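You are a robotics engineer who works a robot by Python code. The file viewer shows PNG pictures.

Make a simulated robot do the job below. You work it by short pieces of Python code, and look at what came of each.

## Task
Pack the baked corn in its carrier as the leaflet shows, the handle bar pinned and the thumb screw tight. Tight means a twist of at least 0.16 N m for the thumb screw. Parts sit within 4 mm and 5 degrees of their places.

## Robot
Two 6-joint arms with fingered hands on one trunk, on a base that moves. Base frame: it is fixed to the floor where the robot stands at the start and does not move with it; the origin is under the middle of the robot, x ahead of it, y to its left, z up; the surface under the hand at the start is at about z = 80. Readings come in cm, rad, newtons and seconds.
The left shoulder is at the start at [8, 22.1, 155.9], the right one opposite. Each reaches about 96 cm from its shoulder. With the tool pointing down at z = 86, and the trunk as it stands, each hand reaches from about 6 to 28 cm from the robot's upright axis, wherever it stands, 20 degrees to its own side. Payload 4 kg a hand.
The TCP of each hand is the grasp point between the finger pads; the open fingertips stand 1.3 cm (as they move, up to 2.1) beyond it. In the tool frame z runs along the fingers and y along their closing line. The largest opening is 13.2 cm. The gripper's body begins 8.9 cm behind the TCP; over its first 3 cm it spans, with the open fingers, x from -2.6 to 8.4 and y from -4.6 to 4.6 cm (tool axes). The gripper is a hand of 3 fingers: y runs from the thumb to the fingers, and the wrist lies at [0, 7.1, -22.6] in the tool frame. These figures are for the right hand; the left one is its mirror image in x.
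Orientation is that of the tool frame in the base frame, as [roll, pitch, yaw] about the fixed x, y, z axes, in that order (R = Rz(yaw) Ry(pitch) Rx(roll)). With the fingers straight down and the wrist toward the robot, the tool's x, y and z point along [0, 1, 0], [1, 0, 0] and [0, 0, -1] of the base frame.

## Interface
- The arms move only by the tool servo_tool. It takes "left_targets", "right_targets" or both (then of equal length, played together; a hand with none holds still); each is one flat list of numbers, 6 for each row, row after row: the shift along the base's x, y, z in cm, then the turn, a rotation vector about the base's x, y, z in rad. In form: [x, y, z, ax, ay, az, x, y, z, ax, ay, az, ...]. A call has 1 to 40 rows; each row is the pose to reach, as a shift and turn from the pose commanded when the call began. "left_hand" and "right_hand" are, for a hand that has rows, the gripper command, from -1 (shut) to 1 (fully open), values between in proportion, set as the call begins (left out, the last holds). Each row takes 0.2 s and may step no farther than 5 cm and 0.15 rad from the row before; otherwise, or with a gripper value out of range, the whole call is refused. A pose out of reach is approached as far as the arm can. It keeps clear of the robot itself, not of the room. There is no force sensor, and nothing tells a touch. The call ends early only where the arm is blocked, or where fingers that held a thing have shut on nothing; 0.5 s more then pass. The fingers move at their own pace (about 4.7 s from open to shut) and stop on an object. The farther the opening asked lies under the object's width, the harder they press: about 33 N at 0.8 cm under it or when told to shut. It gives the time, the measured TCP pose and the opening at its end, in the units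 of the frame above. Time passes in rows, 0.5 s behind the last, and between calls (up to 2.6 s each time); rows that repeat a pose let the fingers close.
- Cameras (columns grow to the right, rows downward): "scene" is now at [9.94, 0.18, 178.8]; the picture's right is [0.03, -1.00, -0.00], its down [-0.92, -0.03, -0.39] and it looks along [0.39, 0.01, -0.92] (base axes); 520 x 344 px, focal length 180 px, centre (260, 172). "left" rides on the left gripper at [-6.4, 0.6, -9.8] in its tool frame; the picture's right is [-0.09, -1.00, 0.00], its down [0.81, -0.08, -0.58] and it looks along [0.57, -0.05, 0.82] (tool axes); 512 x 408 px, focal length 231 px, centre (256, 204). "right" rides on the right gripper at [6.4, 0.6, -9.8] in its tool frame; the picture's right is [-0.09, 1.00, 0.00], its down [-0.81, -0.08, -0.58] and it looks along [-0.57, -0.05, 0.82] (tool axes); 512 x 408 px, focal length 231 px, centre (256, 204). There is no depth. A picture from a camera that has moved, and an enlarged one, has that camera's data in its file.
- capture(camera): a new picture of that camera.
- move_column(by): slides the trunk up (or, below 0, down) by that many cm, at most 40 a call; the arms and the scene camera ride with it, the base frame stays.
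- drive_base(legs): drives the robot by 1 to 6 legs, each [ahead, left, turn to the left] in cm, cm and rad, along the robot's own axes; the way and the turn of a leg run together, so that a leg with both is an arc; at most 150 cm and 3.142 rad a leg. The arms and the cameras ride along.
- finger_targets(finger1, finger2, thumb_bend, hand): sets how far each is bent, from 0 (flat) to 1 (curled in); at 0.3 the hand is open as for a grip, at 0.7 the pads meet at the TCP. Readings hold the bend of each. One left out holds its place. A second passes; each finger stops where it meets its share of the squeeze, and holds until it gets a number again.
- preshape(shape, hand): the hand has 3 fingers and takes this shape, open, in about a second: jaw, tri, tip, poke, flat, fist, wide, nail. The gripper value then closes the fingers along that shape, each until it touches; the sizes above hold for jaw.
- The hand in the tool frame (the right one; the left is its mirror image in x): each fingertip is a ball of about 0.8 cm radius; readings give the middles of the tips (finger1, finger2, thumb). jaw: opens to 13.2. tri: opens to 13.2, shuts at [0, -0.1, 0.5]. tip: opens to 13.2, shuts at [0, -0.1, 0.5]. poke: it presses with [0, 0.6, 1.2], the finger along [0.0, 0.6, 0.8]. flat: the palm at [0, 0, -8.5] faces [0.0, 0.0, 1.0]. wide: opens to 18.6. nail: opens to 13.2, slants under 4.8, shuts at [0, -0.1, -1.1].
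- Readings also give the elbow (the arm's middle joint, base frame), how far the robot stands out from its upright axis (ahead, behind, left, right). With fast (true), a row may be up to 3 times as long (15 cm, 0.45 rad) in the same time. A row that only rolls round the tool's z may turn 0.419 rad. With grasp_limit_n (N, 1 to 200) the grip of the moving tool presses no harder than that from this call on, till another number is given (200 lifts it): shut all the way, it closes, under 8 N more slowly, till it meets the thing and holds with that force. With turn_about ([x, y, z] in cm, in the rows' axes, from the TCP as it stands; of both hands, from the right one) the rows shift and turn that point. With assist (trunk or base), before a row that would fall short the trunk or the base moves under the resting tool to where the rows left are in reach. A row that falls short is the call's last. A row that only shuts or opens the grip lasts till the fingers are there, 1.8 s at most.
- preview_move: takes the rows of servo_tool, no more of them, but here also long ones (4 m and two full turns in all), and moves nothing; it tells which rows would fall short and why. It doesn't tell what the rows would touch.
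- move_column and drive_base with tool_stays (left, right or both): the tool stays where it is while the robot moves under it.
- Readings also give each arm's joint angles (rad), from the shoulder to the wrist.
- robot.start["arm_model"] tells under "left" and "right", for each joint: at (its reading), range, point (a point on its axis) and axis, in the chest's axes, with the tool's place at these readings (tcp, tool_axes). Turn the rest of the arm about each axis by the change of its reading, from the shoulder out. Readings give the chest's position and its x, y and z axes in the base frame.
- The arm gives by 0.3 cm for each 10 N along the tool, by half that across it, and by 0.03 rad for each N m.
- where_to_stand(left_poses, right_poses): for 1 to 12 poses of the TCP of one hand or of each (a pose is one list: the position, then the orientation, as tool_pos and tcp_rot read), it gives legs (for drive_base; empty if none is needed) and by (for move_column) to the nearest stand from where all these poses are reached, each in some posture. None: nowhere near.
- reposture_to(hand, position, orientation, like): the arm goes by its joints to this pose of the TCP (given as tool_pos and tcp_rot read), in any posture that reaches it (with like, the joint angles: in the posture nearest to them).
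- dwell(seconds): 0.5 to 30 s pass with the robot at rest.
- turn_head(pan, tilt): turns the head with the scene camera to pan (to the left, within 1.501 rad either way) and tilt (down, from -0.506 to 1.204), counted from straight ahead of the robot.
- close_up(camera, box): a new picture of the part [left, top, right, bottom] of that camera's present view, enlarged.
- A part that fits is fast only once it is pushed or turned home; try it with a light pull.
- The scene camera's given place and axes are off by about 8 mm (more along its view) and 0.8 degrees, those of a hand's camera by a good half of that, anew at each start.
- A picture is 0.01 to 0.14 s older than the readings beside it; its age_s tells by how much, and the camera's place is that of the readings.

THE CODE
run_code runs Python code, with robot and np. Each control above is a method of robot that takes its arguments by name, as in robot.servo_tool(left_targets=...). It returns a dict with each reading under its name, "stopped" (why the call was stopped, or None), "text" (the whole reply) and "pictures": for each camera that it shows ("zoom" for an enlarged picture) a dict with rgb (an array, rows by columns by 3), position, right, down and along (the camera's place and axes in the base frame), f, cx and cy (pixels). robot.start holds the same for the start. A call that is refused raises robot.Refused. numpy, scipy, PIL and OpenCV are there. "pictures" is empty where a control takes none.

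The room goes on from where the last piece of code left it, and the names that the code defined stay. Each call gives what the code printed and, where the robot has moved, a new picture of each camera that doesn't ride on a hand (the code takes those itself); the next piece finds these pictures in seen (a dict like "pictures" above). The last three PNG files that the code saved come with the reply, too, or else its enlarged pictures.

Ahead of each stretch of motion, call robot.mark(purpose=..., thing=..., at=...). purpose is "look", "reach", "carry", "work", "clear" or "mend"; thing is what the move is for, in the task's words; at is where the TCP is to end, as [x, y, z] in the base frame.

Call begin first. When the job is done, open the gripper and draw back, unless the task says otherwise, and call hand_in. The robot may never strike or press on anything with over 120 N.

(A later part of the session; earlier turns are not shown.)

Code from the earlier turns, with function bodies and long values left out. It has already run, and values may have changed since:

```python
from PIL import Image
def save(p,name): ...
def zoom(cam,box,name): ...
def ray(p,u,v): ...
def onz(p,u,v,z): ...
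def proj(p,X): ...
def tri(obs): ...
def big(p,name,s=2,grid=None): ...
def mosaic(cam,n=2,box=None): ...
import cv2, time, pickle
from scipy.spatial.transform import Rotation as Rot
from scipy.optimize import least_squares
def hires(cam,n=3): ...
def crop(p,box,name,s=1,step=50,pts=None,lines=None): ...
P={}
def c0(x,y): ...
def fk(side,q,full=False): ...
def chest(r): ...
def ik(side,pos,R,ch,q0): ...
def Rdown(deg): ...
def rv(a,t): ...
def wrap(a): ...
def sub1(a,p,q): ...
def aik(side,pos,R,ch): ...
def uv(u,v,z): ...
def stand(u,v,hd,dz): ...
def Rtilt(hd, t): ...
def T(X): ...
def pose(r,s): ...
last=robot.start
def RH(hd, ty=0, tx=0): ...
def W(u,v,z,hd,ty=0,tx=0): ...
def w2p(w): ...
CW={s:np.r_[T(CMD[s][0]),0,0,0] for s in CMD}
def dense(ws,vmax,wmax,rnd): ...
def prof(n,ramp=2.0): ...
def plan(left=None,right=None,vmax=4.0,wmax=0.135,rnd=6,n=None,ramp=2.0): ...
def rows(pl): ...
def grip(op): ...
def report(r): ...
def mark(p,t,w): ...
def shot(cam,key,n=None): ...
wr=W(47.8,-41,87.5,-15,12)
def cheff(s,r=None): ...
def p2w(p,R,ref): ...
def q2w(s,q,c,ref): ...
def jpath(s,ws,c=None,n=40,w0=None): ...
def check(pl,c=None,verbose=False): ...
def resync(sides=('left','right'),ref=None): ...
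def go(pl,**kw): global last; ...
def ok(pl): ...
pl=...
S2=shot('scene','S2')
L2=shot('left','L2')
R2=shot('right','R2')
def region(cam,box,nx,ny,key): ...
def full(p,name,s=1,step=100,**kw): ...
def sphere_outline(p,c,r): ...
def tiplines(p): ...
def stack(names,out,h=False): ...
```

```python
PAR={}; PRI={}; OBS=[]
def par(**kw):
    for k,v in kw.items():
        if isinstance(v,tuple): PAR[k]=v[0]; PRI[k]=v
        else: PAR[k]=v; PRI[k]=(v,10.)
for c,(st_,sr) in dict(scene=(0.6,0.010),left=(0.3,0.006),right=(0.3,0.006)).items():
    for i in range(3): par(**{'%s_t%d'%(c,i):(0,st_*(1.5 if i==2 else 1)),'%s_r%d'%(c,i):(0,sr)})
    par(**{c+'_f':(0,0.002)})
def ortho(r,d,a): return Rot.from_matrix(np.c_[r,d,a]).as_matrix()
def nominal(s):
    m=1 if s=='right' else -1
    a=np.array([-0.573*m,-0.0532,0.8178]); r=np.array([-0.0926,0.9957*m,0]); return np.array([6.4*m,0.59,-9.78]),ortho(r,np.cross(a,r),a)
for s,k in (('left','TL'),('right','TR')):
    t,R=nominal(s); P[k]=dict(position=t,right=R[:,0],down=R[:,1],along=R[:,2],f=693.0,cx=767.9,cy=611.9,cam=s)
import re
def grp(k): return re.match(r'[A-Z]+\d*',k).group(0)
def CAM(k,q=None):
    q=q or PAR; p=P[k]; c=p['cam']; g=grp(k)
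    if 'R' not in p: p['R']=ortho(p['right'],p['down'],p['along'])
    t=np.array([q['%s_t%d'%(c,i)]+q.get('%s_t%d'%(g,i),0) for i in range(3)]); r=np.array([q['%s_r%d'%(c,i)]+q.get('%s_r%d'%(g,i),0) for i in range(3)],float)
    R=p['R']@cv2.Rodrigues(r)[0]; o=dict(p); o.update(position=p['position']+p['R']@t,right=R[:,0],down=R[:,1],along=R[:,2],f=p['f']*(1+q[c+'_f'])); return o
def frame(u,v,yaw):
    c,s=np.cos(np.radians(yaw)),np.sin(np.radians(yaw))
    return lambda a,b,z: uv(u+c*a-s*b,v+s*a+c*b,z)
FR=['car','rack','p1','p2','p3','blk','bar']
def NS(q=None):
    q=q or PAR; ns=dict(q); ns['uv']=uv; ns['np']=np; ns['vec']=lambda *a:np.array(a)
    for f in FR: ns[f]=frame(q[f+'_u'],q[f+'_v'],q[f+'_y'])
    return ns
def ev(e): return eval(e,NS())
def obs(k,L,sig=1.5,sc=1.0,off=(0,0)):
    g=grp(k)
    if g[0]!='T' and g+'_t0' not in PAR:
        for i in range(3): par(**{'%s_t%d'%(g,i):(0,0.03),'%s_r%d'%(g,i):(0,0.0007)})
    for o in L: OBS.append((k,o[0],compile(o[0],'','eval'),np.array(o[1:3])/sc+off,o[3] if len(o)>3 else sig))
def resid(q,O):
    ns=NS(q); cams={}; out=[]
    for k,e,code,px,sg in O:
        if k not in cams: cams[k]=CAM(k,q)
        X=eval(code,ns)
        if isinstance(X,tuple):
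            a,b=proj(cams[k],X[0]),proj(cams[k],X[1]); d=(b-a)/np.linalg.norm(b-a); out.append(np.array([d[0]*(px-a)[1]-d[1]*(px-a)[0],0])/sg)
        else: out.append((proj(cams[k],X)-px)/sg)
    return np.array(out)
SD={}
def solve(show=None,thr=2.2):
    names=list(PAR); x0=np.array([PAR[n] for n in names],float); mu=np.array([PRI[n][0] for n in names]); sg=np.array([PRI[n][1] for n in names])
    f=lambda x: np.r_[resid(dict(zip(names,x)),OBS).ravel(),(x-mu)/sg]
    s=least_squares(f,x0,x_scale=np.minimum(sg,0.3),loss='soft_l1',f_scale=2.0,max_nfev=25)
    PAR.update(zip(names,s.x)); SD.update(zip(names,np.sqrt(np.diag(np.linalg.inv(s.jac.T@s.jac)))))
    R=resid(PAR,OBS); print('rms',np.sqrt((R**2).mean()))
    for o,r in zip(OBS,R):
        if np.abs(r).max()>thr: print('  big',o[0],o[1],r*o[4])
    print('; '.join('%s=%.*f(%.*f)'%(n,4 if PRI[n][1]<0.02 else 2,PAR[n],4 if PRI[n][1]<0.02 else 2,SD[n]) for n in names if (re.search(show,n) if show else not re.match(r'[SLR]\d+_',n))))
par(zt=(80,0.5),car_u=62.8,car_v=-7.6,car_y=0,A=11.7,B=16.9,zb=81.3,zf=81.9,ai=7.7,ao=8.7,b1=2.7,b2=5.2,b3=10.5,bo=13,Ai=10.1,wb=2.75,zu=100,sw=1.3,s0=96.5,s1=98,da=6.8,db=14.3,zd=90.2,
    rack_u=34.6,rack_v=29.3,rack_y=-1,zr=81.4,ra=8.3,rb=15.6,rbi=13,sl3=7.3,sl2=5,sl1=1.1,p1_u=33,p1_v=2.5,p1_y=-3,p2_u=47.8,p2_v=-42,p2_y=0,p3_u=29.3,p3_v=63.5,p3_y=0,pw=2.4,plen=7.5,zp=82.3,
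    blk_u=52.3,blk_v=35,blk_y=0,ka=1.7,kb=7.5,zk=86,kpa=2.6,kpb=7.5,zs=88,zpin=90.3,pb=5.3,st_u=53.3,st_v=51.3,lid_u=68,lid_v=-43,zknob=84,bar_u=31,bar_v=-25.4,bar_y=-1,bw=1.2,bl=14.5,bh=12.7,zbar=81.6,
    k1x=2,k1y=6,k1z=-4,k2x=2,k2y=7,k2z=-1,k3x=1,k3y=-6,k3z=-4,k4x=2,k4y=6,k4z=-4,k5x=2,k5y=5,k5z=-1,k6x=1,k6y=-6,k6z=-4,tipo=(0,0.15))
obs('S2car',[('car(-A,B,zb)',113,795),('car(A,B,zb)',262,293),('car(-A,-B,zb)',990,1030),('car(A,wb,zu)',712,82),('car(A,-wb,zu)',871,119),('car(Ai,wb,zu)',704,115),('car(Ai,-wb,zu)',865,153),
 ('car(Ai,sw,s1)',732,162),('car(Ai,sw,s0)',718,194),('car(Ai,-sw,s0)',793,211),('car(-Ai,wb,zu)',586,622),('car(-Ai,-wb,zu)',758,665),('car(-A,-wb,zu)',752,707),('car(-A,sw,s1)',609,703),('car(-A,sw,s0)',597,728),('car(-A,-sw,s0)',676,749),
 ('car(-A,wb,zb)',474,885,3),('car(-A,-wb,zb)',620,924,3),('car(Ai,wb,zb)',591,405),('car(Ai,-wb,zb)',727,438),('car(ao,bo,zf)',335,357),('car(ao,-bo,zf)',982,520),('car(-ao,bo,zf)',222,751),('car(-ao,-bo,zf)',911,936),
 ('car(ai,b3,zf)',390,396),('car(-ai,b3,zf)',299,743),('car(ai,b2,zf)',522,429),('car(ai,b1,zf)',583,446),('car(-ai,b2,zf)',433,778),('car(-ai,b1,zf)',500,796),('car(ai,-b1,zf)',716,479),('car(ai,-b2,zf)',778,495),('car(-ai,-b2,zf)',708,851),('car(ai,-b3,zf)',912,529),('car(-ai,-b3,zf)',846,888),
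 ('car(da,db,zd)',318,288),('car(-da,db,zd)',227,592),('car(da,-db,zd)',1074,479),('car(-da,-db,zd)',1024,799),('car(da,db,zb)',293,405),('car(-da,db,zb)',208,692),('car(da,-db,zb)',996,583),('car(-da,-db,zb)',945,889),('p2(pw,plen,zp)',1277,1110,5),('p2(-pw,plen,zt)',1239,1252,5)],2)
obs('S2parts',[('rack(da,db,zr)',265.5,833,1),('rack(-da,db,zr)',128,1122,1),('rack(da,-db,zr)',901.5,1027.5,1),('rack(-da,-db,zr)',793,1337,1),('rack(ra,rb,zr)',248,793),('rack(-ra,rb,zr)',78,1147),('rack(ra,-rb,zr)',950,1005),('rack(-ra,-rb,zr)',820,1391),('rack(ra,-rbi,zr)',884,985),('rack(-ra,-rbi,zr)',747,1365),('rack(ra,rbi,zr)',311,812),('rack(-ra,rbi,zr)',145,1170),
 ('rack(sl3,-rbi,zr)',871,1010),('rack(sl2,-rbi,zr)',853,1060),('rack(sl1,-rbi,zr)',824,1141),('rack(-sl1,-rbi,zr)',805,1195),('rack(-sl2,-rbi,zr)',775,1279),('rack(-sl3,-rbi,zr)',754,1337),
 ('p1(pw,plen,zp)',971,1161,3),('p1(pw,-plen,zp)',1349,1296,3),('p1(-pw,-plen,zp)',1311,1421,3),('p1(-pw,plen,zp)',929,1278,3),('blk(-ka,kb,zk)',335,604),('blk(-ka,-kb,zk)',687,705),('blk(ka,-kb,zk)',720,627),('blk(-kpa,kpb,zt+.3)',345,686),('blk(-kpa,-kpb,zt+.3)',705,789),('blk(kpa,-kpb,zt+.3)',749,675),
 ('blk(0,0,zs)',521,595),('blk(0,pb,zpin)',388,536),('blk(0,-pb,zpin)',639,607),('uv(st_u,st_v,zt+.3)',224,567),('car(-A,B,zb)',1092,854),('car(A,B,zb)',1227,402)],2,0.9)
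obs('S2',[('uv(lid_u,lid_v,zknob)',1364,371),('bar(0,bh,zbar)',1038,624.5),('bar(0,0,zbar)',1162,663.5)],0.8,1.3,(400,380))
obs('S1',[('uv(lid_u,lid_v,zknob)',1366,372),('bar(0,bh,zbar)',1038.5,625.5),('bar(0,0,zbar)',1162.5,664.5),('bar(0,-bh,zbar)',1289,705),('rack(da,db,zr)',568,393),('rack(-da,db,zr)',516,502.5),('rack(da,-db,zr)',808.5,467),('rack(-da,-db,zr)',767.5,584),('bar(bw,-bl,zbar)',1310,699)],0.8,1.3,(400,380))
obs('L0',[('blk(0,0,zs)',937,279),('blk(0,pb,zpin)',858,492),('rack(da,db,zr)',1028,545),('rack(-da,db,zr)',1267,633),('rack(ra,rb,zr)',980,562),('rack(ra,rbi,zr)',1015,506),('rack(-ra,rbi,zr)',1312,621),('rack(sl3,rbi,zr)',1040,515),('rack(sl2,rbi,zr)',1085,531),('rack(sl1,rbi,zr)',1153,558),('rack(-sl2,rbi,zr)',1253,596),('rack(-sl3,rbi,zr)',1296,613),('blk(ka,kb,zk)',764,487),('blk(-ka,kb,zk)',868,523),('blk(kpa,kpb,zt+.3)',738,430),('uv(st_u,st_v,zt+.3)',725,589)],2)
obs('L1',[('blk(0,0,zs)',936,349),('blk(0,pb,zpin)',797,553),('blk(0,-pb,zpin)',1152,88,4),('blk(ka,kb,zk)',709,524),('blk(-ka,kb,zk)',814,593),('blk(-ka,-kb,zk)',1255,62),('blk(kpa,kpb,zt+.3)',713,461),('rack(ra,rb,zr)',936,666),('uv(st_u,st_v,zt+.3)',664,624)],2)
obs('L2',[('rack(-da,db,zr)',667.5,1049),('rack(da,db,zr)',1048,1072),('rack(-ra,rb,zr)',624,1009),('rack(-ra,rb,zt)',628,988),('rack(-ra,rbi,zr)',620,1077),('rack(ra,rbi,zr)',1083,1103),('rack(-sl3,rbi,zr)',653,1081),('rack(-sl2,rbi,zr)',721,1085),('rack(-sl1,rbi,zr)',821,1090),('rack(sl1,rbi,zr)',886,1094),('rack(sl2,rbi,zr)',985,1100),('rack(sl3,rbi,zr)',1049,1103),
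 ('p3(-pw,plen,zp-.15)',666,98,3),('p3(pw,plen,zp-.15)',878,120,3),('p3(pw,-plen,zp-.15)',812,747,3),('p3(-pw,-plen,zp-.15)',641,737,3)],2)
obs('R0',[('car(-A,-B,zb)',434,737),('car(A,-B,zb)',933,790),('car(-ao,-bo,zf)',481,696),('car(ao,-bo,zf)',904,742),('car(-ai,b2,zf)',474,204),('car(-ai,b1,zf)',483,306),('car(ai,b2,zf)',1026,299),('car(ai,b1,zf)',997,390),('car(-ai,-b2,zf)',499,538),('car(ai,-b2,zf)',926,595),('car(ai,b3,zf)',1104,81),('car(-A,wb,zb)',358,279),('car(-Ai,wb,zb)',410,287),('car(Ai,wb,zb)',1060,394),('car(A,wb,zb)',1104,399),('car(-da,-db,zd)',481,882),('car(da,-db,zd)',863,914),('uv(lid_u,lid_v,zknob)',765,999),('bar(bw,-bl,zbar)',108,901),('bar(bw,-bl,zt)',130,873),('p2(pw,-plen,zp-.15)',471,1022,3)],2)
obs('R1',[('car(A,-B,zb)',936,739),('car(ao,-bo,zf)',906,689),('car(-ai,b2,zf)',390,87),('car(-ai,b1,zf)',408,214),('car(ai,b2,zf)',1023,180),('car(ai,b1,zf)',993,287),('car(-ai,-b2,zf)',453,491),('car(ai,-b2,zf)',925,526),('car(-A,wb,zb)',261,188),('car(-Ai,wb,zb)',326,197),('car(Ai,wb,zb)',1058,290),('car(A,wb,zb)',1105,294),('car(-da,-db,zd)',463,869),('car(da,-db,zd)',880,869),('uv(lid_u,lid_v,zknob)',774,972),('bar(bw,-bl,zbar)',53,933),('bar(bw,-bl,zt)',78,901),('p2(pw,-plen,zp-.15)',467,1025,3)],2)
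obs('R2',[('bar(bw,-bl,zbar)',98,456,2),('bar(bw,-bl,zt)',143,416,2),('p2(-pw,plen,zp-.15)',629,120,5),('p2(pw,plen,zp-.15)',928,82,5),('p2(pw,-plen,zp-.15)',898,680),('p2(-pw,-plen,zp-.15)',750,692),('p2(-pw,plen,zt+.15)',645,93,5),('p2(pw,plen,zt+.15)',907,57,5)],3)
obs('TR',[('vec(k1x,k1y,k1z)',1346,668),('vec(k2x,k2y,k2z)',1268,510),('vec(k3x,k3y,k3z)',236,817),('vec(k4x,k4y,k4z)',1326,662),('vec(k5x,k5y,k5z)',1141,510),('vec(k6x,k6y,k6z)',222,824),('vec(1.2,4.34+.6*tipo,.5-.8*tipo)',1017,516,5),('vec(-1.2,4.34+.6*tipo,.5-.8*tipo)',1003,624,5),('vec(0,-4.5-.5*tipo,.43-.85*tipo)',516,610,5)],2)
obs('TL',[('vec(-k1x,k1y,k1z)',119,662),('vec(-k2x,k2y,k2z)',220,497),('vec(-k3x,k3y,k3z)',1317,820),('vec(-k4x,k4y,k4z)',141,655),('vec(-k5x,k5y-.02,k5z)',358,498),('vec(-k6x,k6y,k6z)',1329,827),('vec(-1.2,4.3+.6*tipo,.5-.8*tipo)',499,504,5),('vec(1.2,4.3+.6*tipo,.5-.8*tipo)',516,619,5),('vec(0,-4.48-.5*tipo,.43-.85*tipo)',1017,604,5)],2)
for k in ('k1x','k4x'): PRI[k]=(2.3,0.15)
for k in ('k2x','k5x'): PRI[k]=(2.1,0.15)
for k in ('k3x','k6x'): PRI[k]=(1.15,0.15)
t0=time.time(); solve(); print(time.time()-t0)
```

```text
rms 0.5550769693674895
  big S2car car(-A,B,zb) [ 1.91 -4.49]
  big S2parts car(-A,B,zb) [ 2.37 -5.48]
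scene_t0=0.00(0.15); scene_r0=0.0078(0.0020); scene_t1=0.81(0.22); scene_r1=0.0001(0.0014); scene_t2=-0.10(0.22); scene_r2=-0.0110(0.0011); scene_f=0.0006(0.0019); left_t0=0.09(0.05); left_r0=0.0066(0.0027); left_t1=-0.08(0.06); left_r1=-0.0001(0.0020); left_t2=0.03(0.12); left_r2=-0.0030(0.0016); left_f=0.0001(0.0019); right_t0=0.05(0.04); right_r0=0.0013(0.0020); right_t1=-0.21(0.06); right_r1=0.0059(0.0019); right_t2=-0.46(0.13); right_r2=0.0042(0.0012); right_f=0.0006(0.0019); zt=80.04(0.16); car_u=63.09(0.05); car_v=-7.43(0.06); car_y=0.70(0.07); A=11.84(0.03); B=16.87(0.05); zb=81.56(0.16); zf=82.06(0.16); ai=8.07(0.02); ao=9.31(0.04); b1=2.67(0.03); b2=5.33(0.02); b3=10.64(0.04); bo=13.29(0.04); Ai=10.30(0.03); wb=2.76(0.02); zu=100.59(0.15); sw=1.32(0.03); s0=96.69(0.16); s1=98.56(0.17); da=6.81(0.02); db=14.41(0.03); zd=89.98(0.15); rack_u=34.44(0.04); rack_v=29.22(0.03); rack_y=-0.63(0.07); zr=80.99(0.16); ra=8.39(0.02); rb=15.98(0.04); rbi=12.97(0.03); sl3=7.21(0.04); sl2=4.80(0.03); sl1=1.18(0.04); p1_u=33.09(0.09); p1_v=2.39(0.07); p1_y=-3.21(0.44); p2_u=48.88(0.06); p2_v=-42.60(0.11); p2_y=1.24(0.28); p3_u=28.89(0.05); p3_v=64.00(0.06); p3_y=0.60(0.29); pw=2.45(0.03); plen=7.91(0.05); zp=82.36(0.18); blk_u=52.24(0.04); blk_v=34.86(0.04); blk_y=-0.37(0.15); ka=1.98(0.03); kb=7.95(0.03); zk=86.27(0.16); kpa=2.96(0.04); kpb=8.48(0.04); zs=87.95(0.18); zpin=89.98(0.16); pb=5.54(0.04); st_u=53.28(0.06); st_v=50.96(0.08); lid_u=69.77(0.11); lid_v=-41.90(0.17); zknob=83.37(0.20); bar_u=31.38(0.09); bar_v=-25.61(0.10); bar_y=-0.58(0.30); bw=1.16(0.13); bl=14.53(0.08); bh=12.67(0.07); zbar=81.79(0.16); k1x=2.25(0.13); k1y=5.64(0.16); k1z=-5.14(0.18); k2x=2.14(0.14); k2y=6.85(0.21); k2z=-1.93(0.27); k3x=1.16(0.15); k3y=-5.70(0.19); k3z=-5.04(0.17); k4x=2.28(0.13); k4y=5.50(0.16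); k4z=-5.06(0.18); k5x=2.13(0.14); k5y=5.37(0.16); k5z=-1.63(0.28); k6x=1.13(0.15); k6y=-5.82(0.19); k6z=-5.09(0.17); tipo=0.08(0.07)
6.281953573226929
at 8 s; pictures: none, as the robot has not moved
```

```python
def toolcam(p):
    t,R=nominal(p['cam']); Rt=ortho(p['right'],p['down'],p['along'])@R.T; return p['position']-Rt@t,Rt
def now(s):
    p=robot.capture(camera=s)['pictures'][s]; p['cam']=s; return p2w(*toolcam(p),CW[s][3])
def sync(*sides):
    for s in sides:
        w=now(s); print('sync',s,w,'diff',w-CW[s]); CW[s]=w
def diffs():
    for s in ('left','right'): print(s,'cam-derived minus commanded',now(s)-CW[s])
sync('left','right')
def tipW(u,v,z,hd,ty=0,tx=0,tip=(0,-0.07,0.47)):
    p=uv(u,v,z)-RH(hd,ty,tx)@np.array(tip); return np.r_[T(p),hd,ty,tx]
q=PAR
gR=tipW(q['p2_u'],q['p2_v'],q['zt']+1.6,-15+q['p2_y'],12); gL=tipW(q['p3_u'],q['p3_v'],q['zt']+1.6,165+q['p3_y'],13)
print(gR,gL)
for dz in (-10,-13,-16): print(dz,aik('left',*w2p(W(63,0.5,83.6,75,13)),stand(0,0,0,dz))[0],aik('left',*w2p(W(63,0.5,83.6+2-dz,75,13)),stand(0,0,0,0))[0][1:])
pl=plan(left=[gL+[0,0,3,0,0,0],gL],right=[gR+[0,0,2.5,0,0,0],gR],vmax=1.6,rnd=2)
if ok(pl):
    mark('reach','heat packs',gR); r=go(pl); diffs()
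    L3=shot('left','L3'); R3=shot('right','R3')
    def boxl(f,a,b,z0,z1):
        c=[(a,b),(a,-b),(-a,-b),(-a,b),(a,b)]
        return [[f(x,y,z) for x,y in c] for z in (z0,z1)]+[[f(x,y,z0),f(x,y,z1)] for x,y in c]
    ns=NS()
    full(CAM('L3'),'a.png',0.8,lines=boxl(ns['p3'],q['pw'],q['plen'],q['zt'],q['zp']))
    full(CAM('R3'),'b.png',0.8,lines=boxl(ns['p2'],q['pw'],q['plen'],q['zt'],q['zp']))
```

```text
sync left [ 29.31  62.07  89.2  165.04  19.95   0.12] diff [ 0.01  0.07  0.2   0.04 -0.05  0.12]
sync right [ 47.82 -40.86  87.47 -14.66  12.04  -0.13] diff [ 0.02  0.14 -0.03  0.34  0.04 -0.13]
[ 48.95 -42.5   82.1  -13.76  12.     0.  ] [ 28.82  63.89  82.1  165.6   13.     0.  ]
-10 (array([-0.54,  0.68,  0.  ,  0.6 ,  0.75, -1.  ,  1.43]), np.float64(0.5606094063315776), np.float64(1.3236210991868518)) (np.float64(0.69937391191463), np.float64(2.445867642592603))
-13 (array([-0.54,  0.62,  0.  ,  0.79,  0.7 , -1.1 ,  1.54]), np.float64(0.7552077956608114), np.float64(2.9921178331473612)) (np.float64(0.8497394872472912), np.float64(4.053678056551874))
-16 (array([-0.54,  0.59,  0.  ,  0.93,  0.67, -1.18,  1.61]), np.float64(0.8225164680788977), np.float64(4.5685017120143385)) (np.float64(0.7706962187551525), np.float64(5.565001414522413))
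left 7 rows; min margin 1.03 min reach 6.5 max dq 0.08 end q [ 0.8   0.16  0.    1.07  0.72 -0.8   1.6 ]
right 7 rows; min margin 0.06 min reach 2.9 max dq 0.08 end q [ 0.68  0.36  0.    0.78 -0.43 -1.72 -0.29]
left uvz [28.84 64.05 82.11] err [0.01 0.16 0.01] rot err(mrad) [ 1.2 -4.5 -0.8] open 7.14 [0.49, 0.49, 0.48]
right uvz [ 48.8  -42.47  82.24] err [-0.14  0.03  0.14] rot err(mrad) [ 3.5 -4.4 -7.6] open 7.2 [0.48, 0.48, 0.48]
t 10.1 stopped None chest [0.27, 0.02, 155.81]
   left joints allow a turn about the tool's z of : [5.236, -0.524]
   right joints allow a turn about the tool's z of : [3.491, -2.443]
left cam-derived minus commanded [-0.05  0.01 -0.03 -0.05  0.04 -0.28]
right cam-derived minus commanded [-0.29  0.21  0.02 -0.59 -0.24  0.2 ]
at 10 s; pictures: scene, a.png, b.png
```

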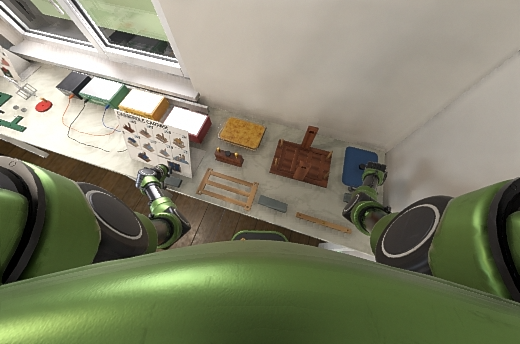

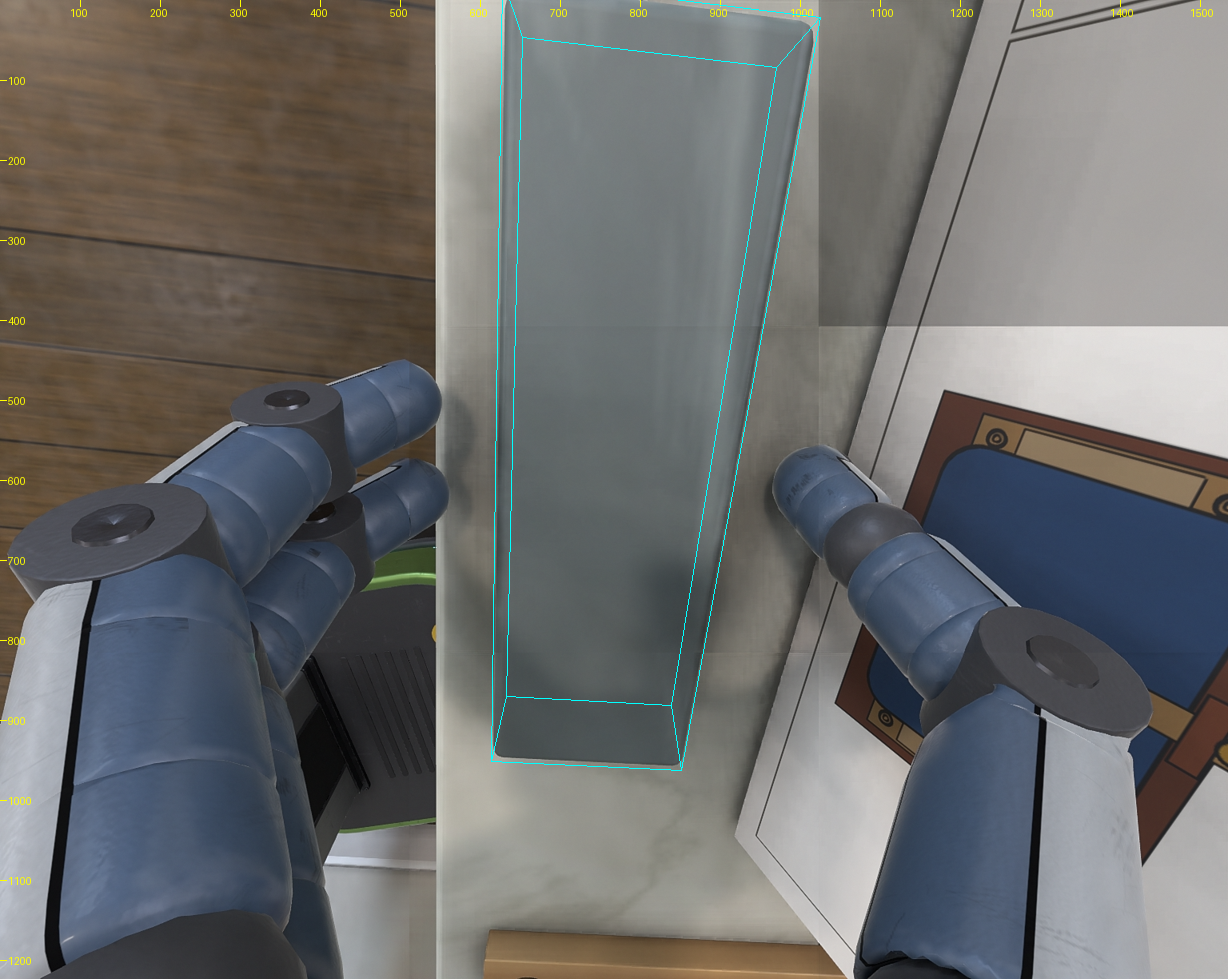

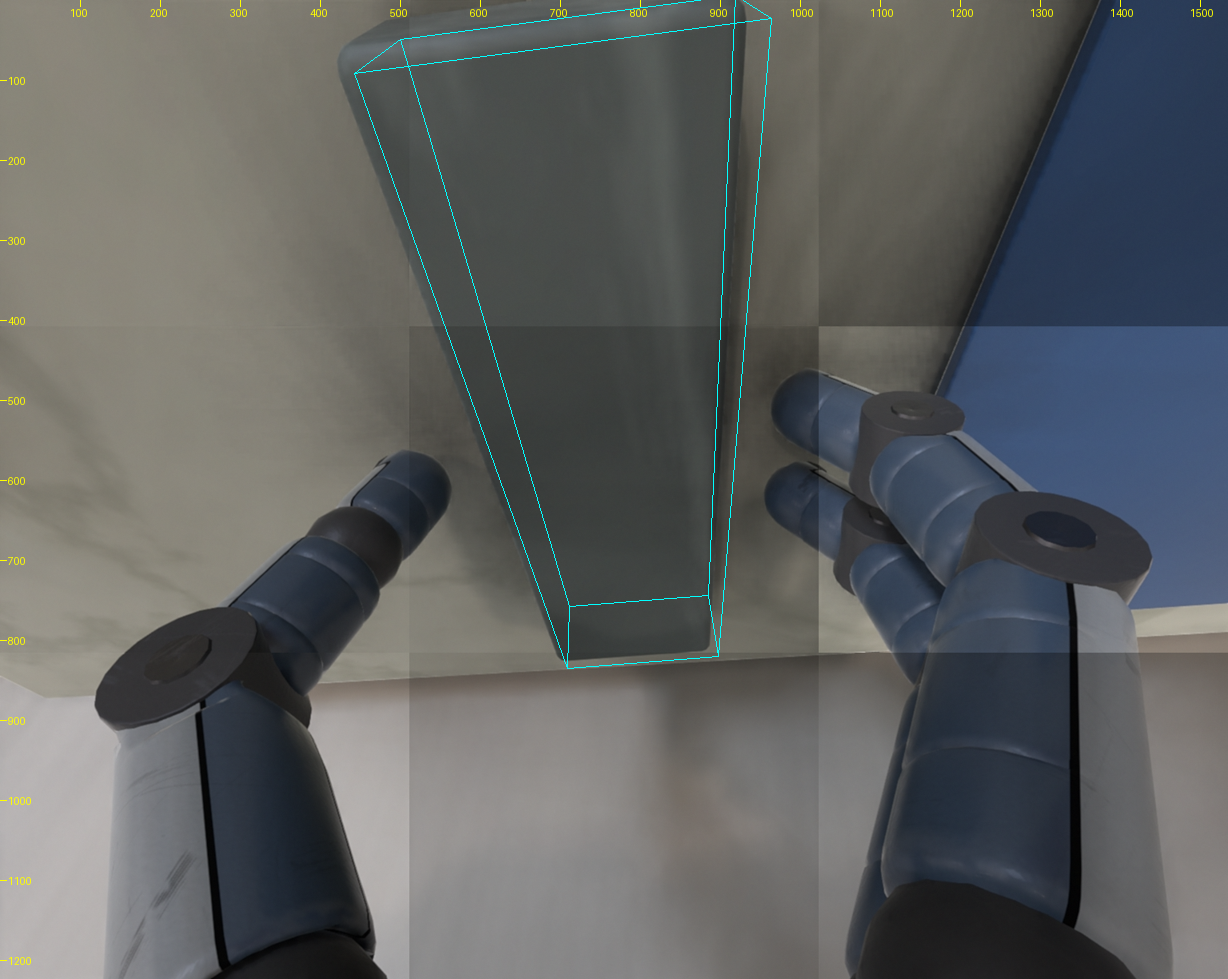

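```python
for n in list(PRI):
    if re.match(r'[LR]\d+_t',n): PRI[n]=(0,0.08)
    if re.match(r'[LR]\d+_r',n): PRI[n]=(0,0.002)
def obs(k,L,sig=1.5,sc=1.0,off=(0,0)):
    g=grp(k)
    if g[0]!='T' and g+'_t0' not in PAR:
        for i in range(3): par(**{'%s_t%d'%(g,i):(0,0.04 if g[0]=='S' else 0.08),'%s_r%d'%(g,i):(0,0.0007 if g[0]=='S' else 0.002)})
    for o in L: OBS.append((k,o[0],compile(o[0],'','eval'),np.array(o[1:3])/sc+off,o[3] if len(o)>3 else sig))
obs('R3',[('p2(-pw,plen,zp-.15)',333,58,8),('p2(pw,-plen,zp-.15)',709,651),('p2(-pw,-plen,zp-.15)',558,661),('(p2(pw,-plen,zp-.15),p2(pw,plen,zp-.15))',745,10)],3,0.8)
obs('L3',[('p3(pw,plen,zp-.15)',816,20,5),('p3(pw,-plen,zp-.15)',681,766),('p3(-pw,-plen,zp-.15)',493,757),('(p3(-pw,-plen,zp-.15),p3(-pw,plen,zp-.15))',505,10)],3,0.8)
solve(show=r'^(right|left|p\d|pw|plen|z|car|R\d)')
mark('reach','heat packs',gR)
r=go({'left':[CW['left']],'right':[CW['right']]},left_hand=grip(3.8),right_hand=grip(3.8)); diffs()
print(r['left_fingertips'],r['right_fingertips'])
L4=shot('left','L4'); R4=shot('right','R4')
full(CAM('L4'),'a.png',0.8); full(CAM('R4'),'b.png',0.8)
```

```text
rms 0.5325963549915796
  big S2car car(-A,B,zb) [ 1.81 -4.6 ]
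  big S2parts car(-A,B,zb) [ 2.28 -5.59]
left_t0=0.11(0.05); left_r0=0.0044(0.0029); left_t1=-0.11(0.06); left_r1=0.0001(0.0025); left_t2=0.05(0.13); left_r2=-0.0023(0.0018); left_f=0.0002(0.0019); right_t0=0.08(0.05); right_r0=0.0017(0.0024); right_t1=-0.23(0.06); right_r1=0.0022(0.0025); right_t2=-0.43(0.14); right_r2=0.0044(0.0016); right_f=0.0001(0.0019); zt=80.09(0.17); car_u=63.04(0.06); car_v=-7.42(0.07); car_y=0.60(0.08); zb=81.51(0.17); zf=82.01(0.17); zu=100.54(0.16); zd=89.95(0.16); zr=81.02(0.17); p1_u=33.04(0.09); p1_v=2.45(0.08); p1_y=-3.29(0.45); p2_u=48.69(0.08); p2_v=-42.54(0.12); p2_y=1.04(0.23); p3_u=28.90(0.06); p3_v=63.98(0.07); p3_y=0.53(0.21); pw=2.44(0.02); plen=7.91(0.05); zp=82.33(0.17); zk=86.27(0.17); zs=87.94(0.19); zpin=89.97(0.17); zknob=83.34(0.20); zbar=81.84(0.17); R0_t0=0.02(0.06); R0_r0=0.0001(0.0016); R0_t1=0.02(0.06); R0_r1=0.0005(0.0016); R0_t2=-0.02(0.05); R0_r2=0.0007(0.0015); R1_t0=0.01(0.06); R1_r0=-0.0001(0.0016); R1_t1=-0.04(0.06); R1_r1=0.0002(0.0016); R1_t2=0.03(0.05); R1_r2=0.0005(0.0015); R2_t0=-0.14(0.08); R2_r0=0.0002(0.0019); R2_t1=-0.00(0.06); R2_r1=-0.0013(0.0020); R2_t2=-0.05(0.06); R2_r2=-0.0004(0.0019); R3_t0=0.10(0.07); R3_r0=-0.0004(0.0019); R3_t1=0.05(0.06); R3_r1=0.0006(0.0020); R3_t2=0.01(0.06); R3_r2=-0.0000(0.0019)
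left uvz [28.84 63.81 81.97] err [ 0.02 -0.08 -0.13] rot err(mrad) [ 1.1 -3.5 -0.6] open 4.58 [0.57, 0.56, 0.56]
right uvz [ 48.86 -42.44  81.96] err [-0.09  0.06 -0.14] rot err(mrad) [ 3.5 -4.4 -7.6] open 4.65 [0.57, 0.57, 0.56]
t 12.2 stopped None chest [0.29, -0.01, 155.88]
   left joints allow a turn about the tool's z of : [5.236, -0.524]
   right joints allow a turn about the tool's z of : [3.491, -2.443]
left cam-derived minus commanded [ 0.04 -0.11 -0.14 -0.07  0.14 -0.25]
right cam-derived minus commanded [-0.27  0.17 -0.   -0.52 -0.26  0.15]
[[-1.21, 3.1, 0.5], [1.23, 3.09, 0.49], [-0.04, -2.95, 0.26]] [[1.19, 2.99, 0.45], [-1.16, 2.99, 0.52], [-0.02, -3.01, 0.3]]
at 12 s; pictures: scene, a.png, b.png
```

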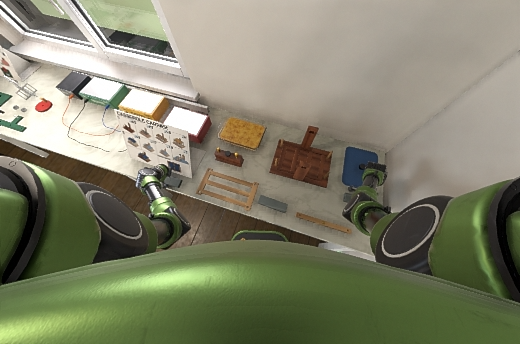

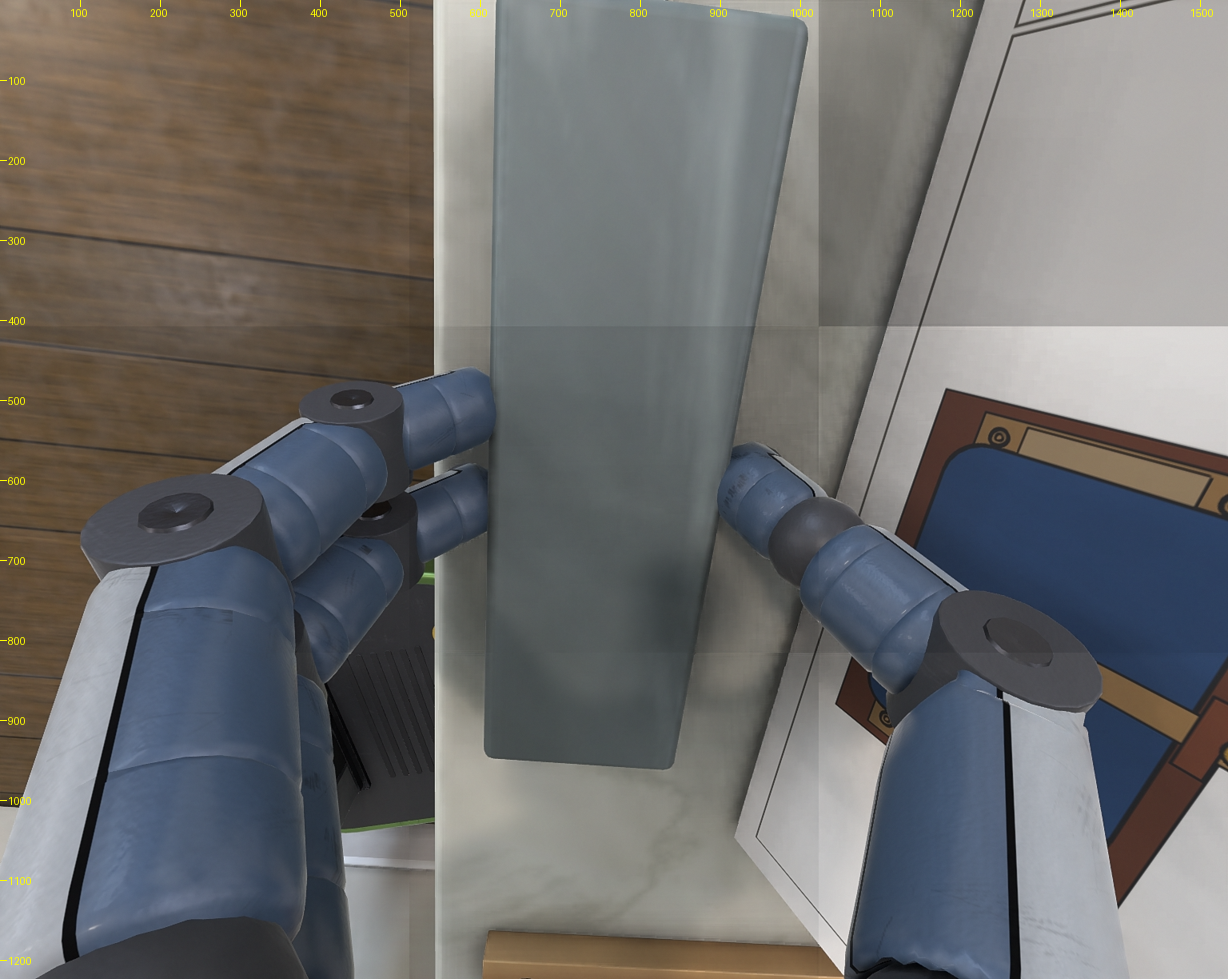

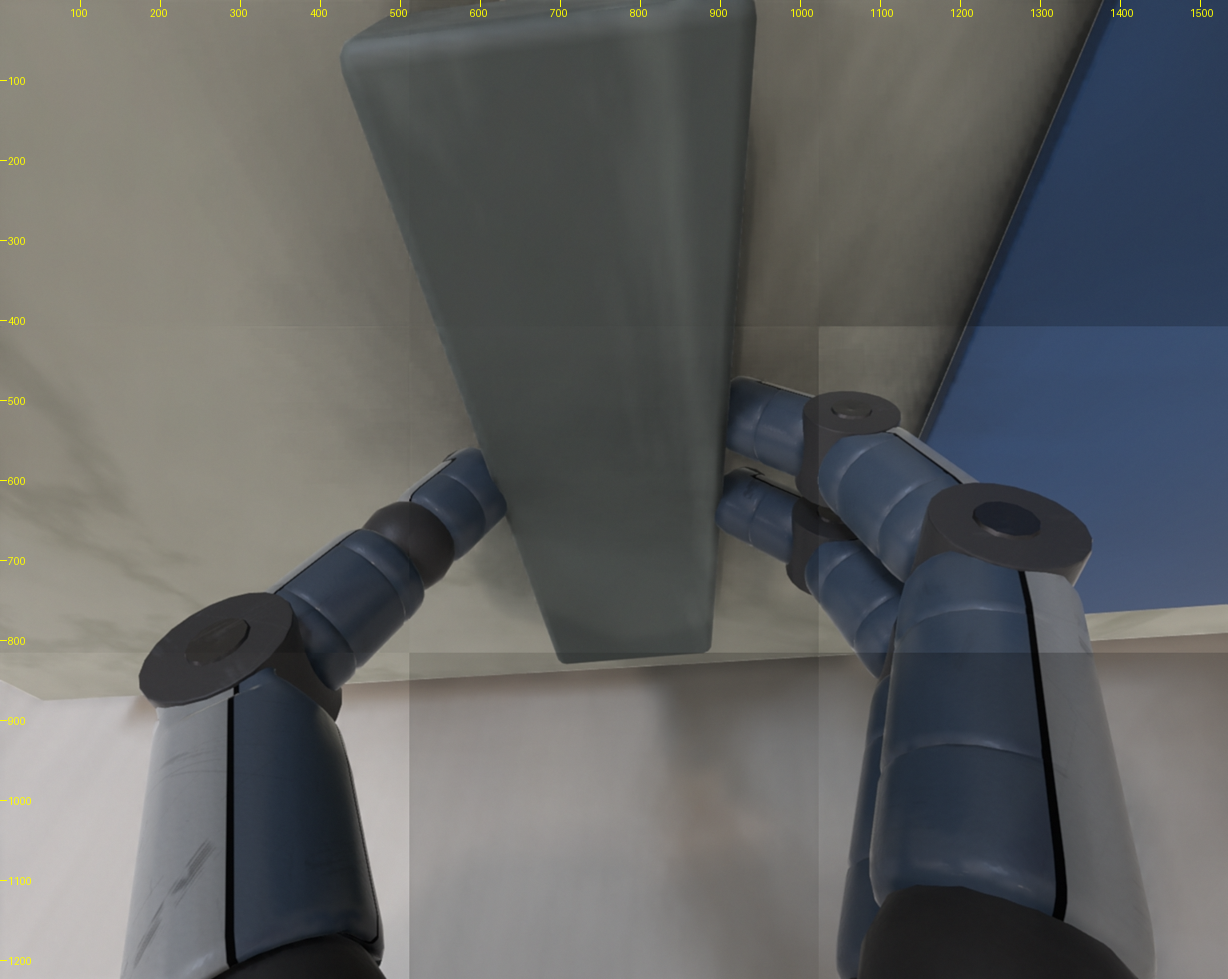

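```python
q=PAR; pc=(q['b2']+q['b3'])/2
sR=T(ev('car(0,-(b2+b3)/2,zb)')); print(sR)
hR=tipW(sR[0],sR[1],sR[2]+1.6+1.4,75+q['car_y'],12)
wR=[CW['right']+[0,0.2,4.5,2,0,0],W(52.5,-35,93.3,42,12),W(62,-22,93.6,72,12),np.r_[hR[:2],93.4,hR[3:]],hR]
wL=[CW['left']+[-0.3,-0.5,6,0,0,0],W(31,45,93,148,13),W(46,22,97,108,13)]
pl=plan(left=wL,right=wR,vmax=3.2,wmax=0.12,rnd={'left':[3,10],'right':[2.5,4,4,2.5]})
print(pl['right'])
if ok(pl):
    mark('carry','heat packs',hR); r=go(pl); diffs()
    R5=shot('right','R5'); L5=shot('left','L5'); S5=region('scene',[262,120,34],3,4,'S5car')
    full(CAM('R5'),'a.png'); full(CAM('L5'),'b.png'); full(S5,'c.png')
```

```text
[ 63.13 -15.41  81.51]
[[ 48.95 -42.47  82.86 -13.42  12.     0.  ]
 [ 48.98 -42.31  85.15 -12.01  12.     0.  ]
 [ 49.36 -41.47  87.17  -5.66  12.     0.  ]
 [ 49.78 -40.58  88.18   0.9   12.     0.  ]
 [ 50.22 -39.69  89.     7.46  12.     0.  ]
 [ 50.65 -38.8   89.81  14.02  12.     0.  ]
 [ 51.09 -37.91  90.63  20.59  12.     0.  ]
 [ 51.55 -36.98  91.43  27.15  12.     0.  ]
 [ 52.15 -35.89  92.18  33.71  12.     0.  ]
 [ 52.96 -34.56  92.82  40.27  12.     0.  ]
 [ 54.15 -32.76  93.29  46.83  12.     0.  ]
 [ 55.92 -30.32  93.41  52.8   12.     0.  ]
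 [ 57.72 -27.86  93.46  58.48  12.     0.  ]
 [ 59.52 -25.39  93.52  64.17  12.     0.  ]
 [ 61.14 -22.81  93.56  69.31  12.     0.  ]
 [ 62.24 -19.97  93.53  72.88  12.     0.  ]
 [ 62.78 -16.97  93.36  74.72  12.     0.  ]
 [ 63.03 -15.35  91.08  75.6   12.     0.  ]
 [ 63.03 -15.34  88.02  75.6   12.     0.  ]
 [ 63.03 -15.34  85.73  75.6   12.     0.  ]
 [ 63.03 -15.34  84.97  75.6   12.     0.  ]]
left 21 rows; min margin 0.69 min reach 7.1 max dq 0.13 end q [-0.21 -0.07  0.    1.77  0.53 -1.19  1.95]
right 21 rows; min margin 0.13 min reach 3.6 max dq 0.15 end q [ 0.02  0.29  0.    0.98 -0.75 -1.34 -1.06]
!!! ended near row 16
!!! ended near row 16
left uvz [40.13 31.18 95.28] err [-0. -0.  0.] rot err(mrad) [-0. -0.  0.] open 4.58 [0.57, 0.57, 0.56]
right uvz [ 61.96 -20.09  93.41] err [0. 0. 0.] rot err(mrad) [ 0.  0. -0.] open 3.79 [0.59, 0.59, 0.58]
t 16.1 stopped stopped in row 17 (right hand): the held thing left the tool; the commanded pose is now the measured one chest [0.28, 0.02, 155.86]
   left joints allow a turn about the tool's z of : [1.396, -0.698]
   right joints allow a turn about the tool's z of : [1.222, -1.396]
   stopped in row 17 (right hand) : the held thing left the tool; the commanded pose is now the measured one
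time_s: 16.1
left_tool_pos: [46.83, 19.73, 95.28]
left_tcp_rot: [-3.136, 0.231, -2.55]
left_opening: 4.58
left_shape: jaw
left_bend: [0.57, 0.57, 0.56]
left_fingertips: [[-1.21, 3.1, 0.5], [1.23, 3.09, 0.49], [-0.04, -2.95, 0.26]]
left_joint angles: [0.021, -0.211, 0.0, 1.864, 0.525, -1.119, 1.955]
left_elbow: [4.01, 21.96, 118.51]
right_tool_pos: [54.65, -35.44, 93.41]
right_tcp_rot: [3.138, 0.213, 2.836]
right_opening: 3.79
right_shape: jaw
right_bend: [0.59, 0.59, 0.58]
right_fingertips: [[1.23, 2.66, 0.58], [-1.2, 2.79, 0.48], [0.0, -2.77, 0.44]]
right_joint angles: [0.119, 0.175, 0.0, 1.393, -0.721, -1.529, -1.29]
right_elbow: [18.26, -23.22, 119.63]
left joints allow a turn about the tool's z of: [1.396, -0.698]
right joints allow a turn about the tool's z of: [1.222, -1.396]
trunk travel left (down, up): [-81.1, 2.9]
robot x, y, heading: [0.13, -0.35, -0.002]
stands out: [58.1, 29.0, 29.4, 42.0]
chest position: [0.28, 0.02, 155.86]
chest axes: [[1.0, 0.0, -0.0018], [0.0, 1.0, 0.0], [0.0018, 0.0, 1.0]]
head pan, tilt: [0.028, 1.164]
stopped in row 17 (right hand): the held thing left the tool; the commanded pose is now the measured one
left cam-derived minus commanded [-0.16 -0.13  0.17  0.1   0.01 -0.09]
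right cam-derived minus commanded [ 0.02  0.03  0.15 -0.06 -0.18 -0.11]
at 16 s; pictures: scene, a.png, b.png, c.png
```

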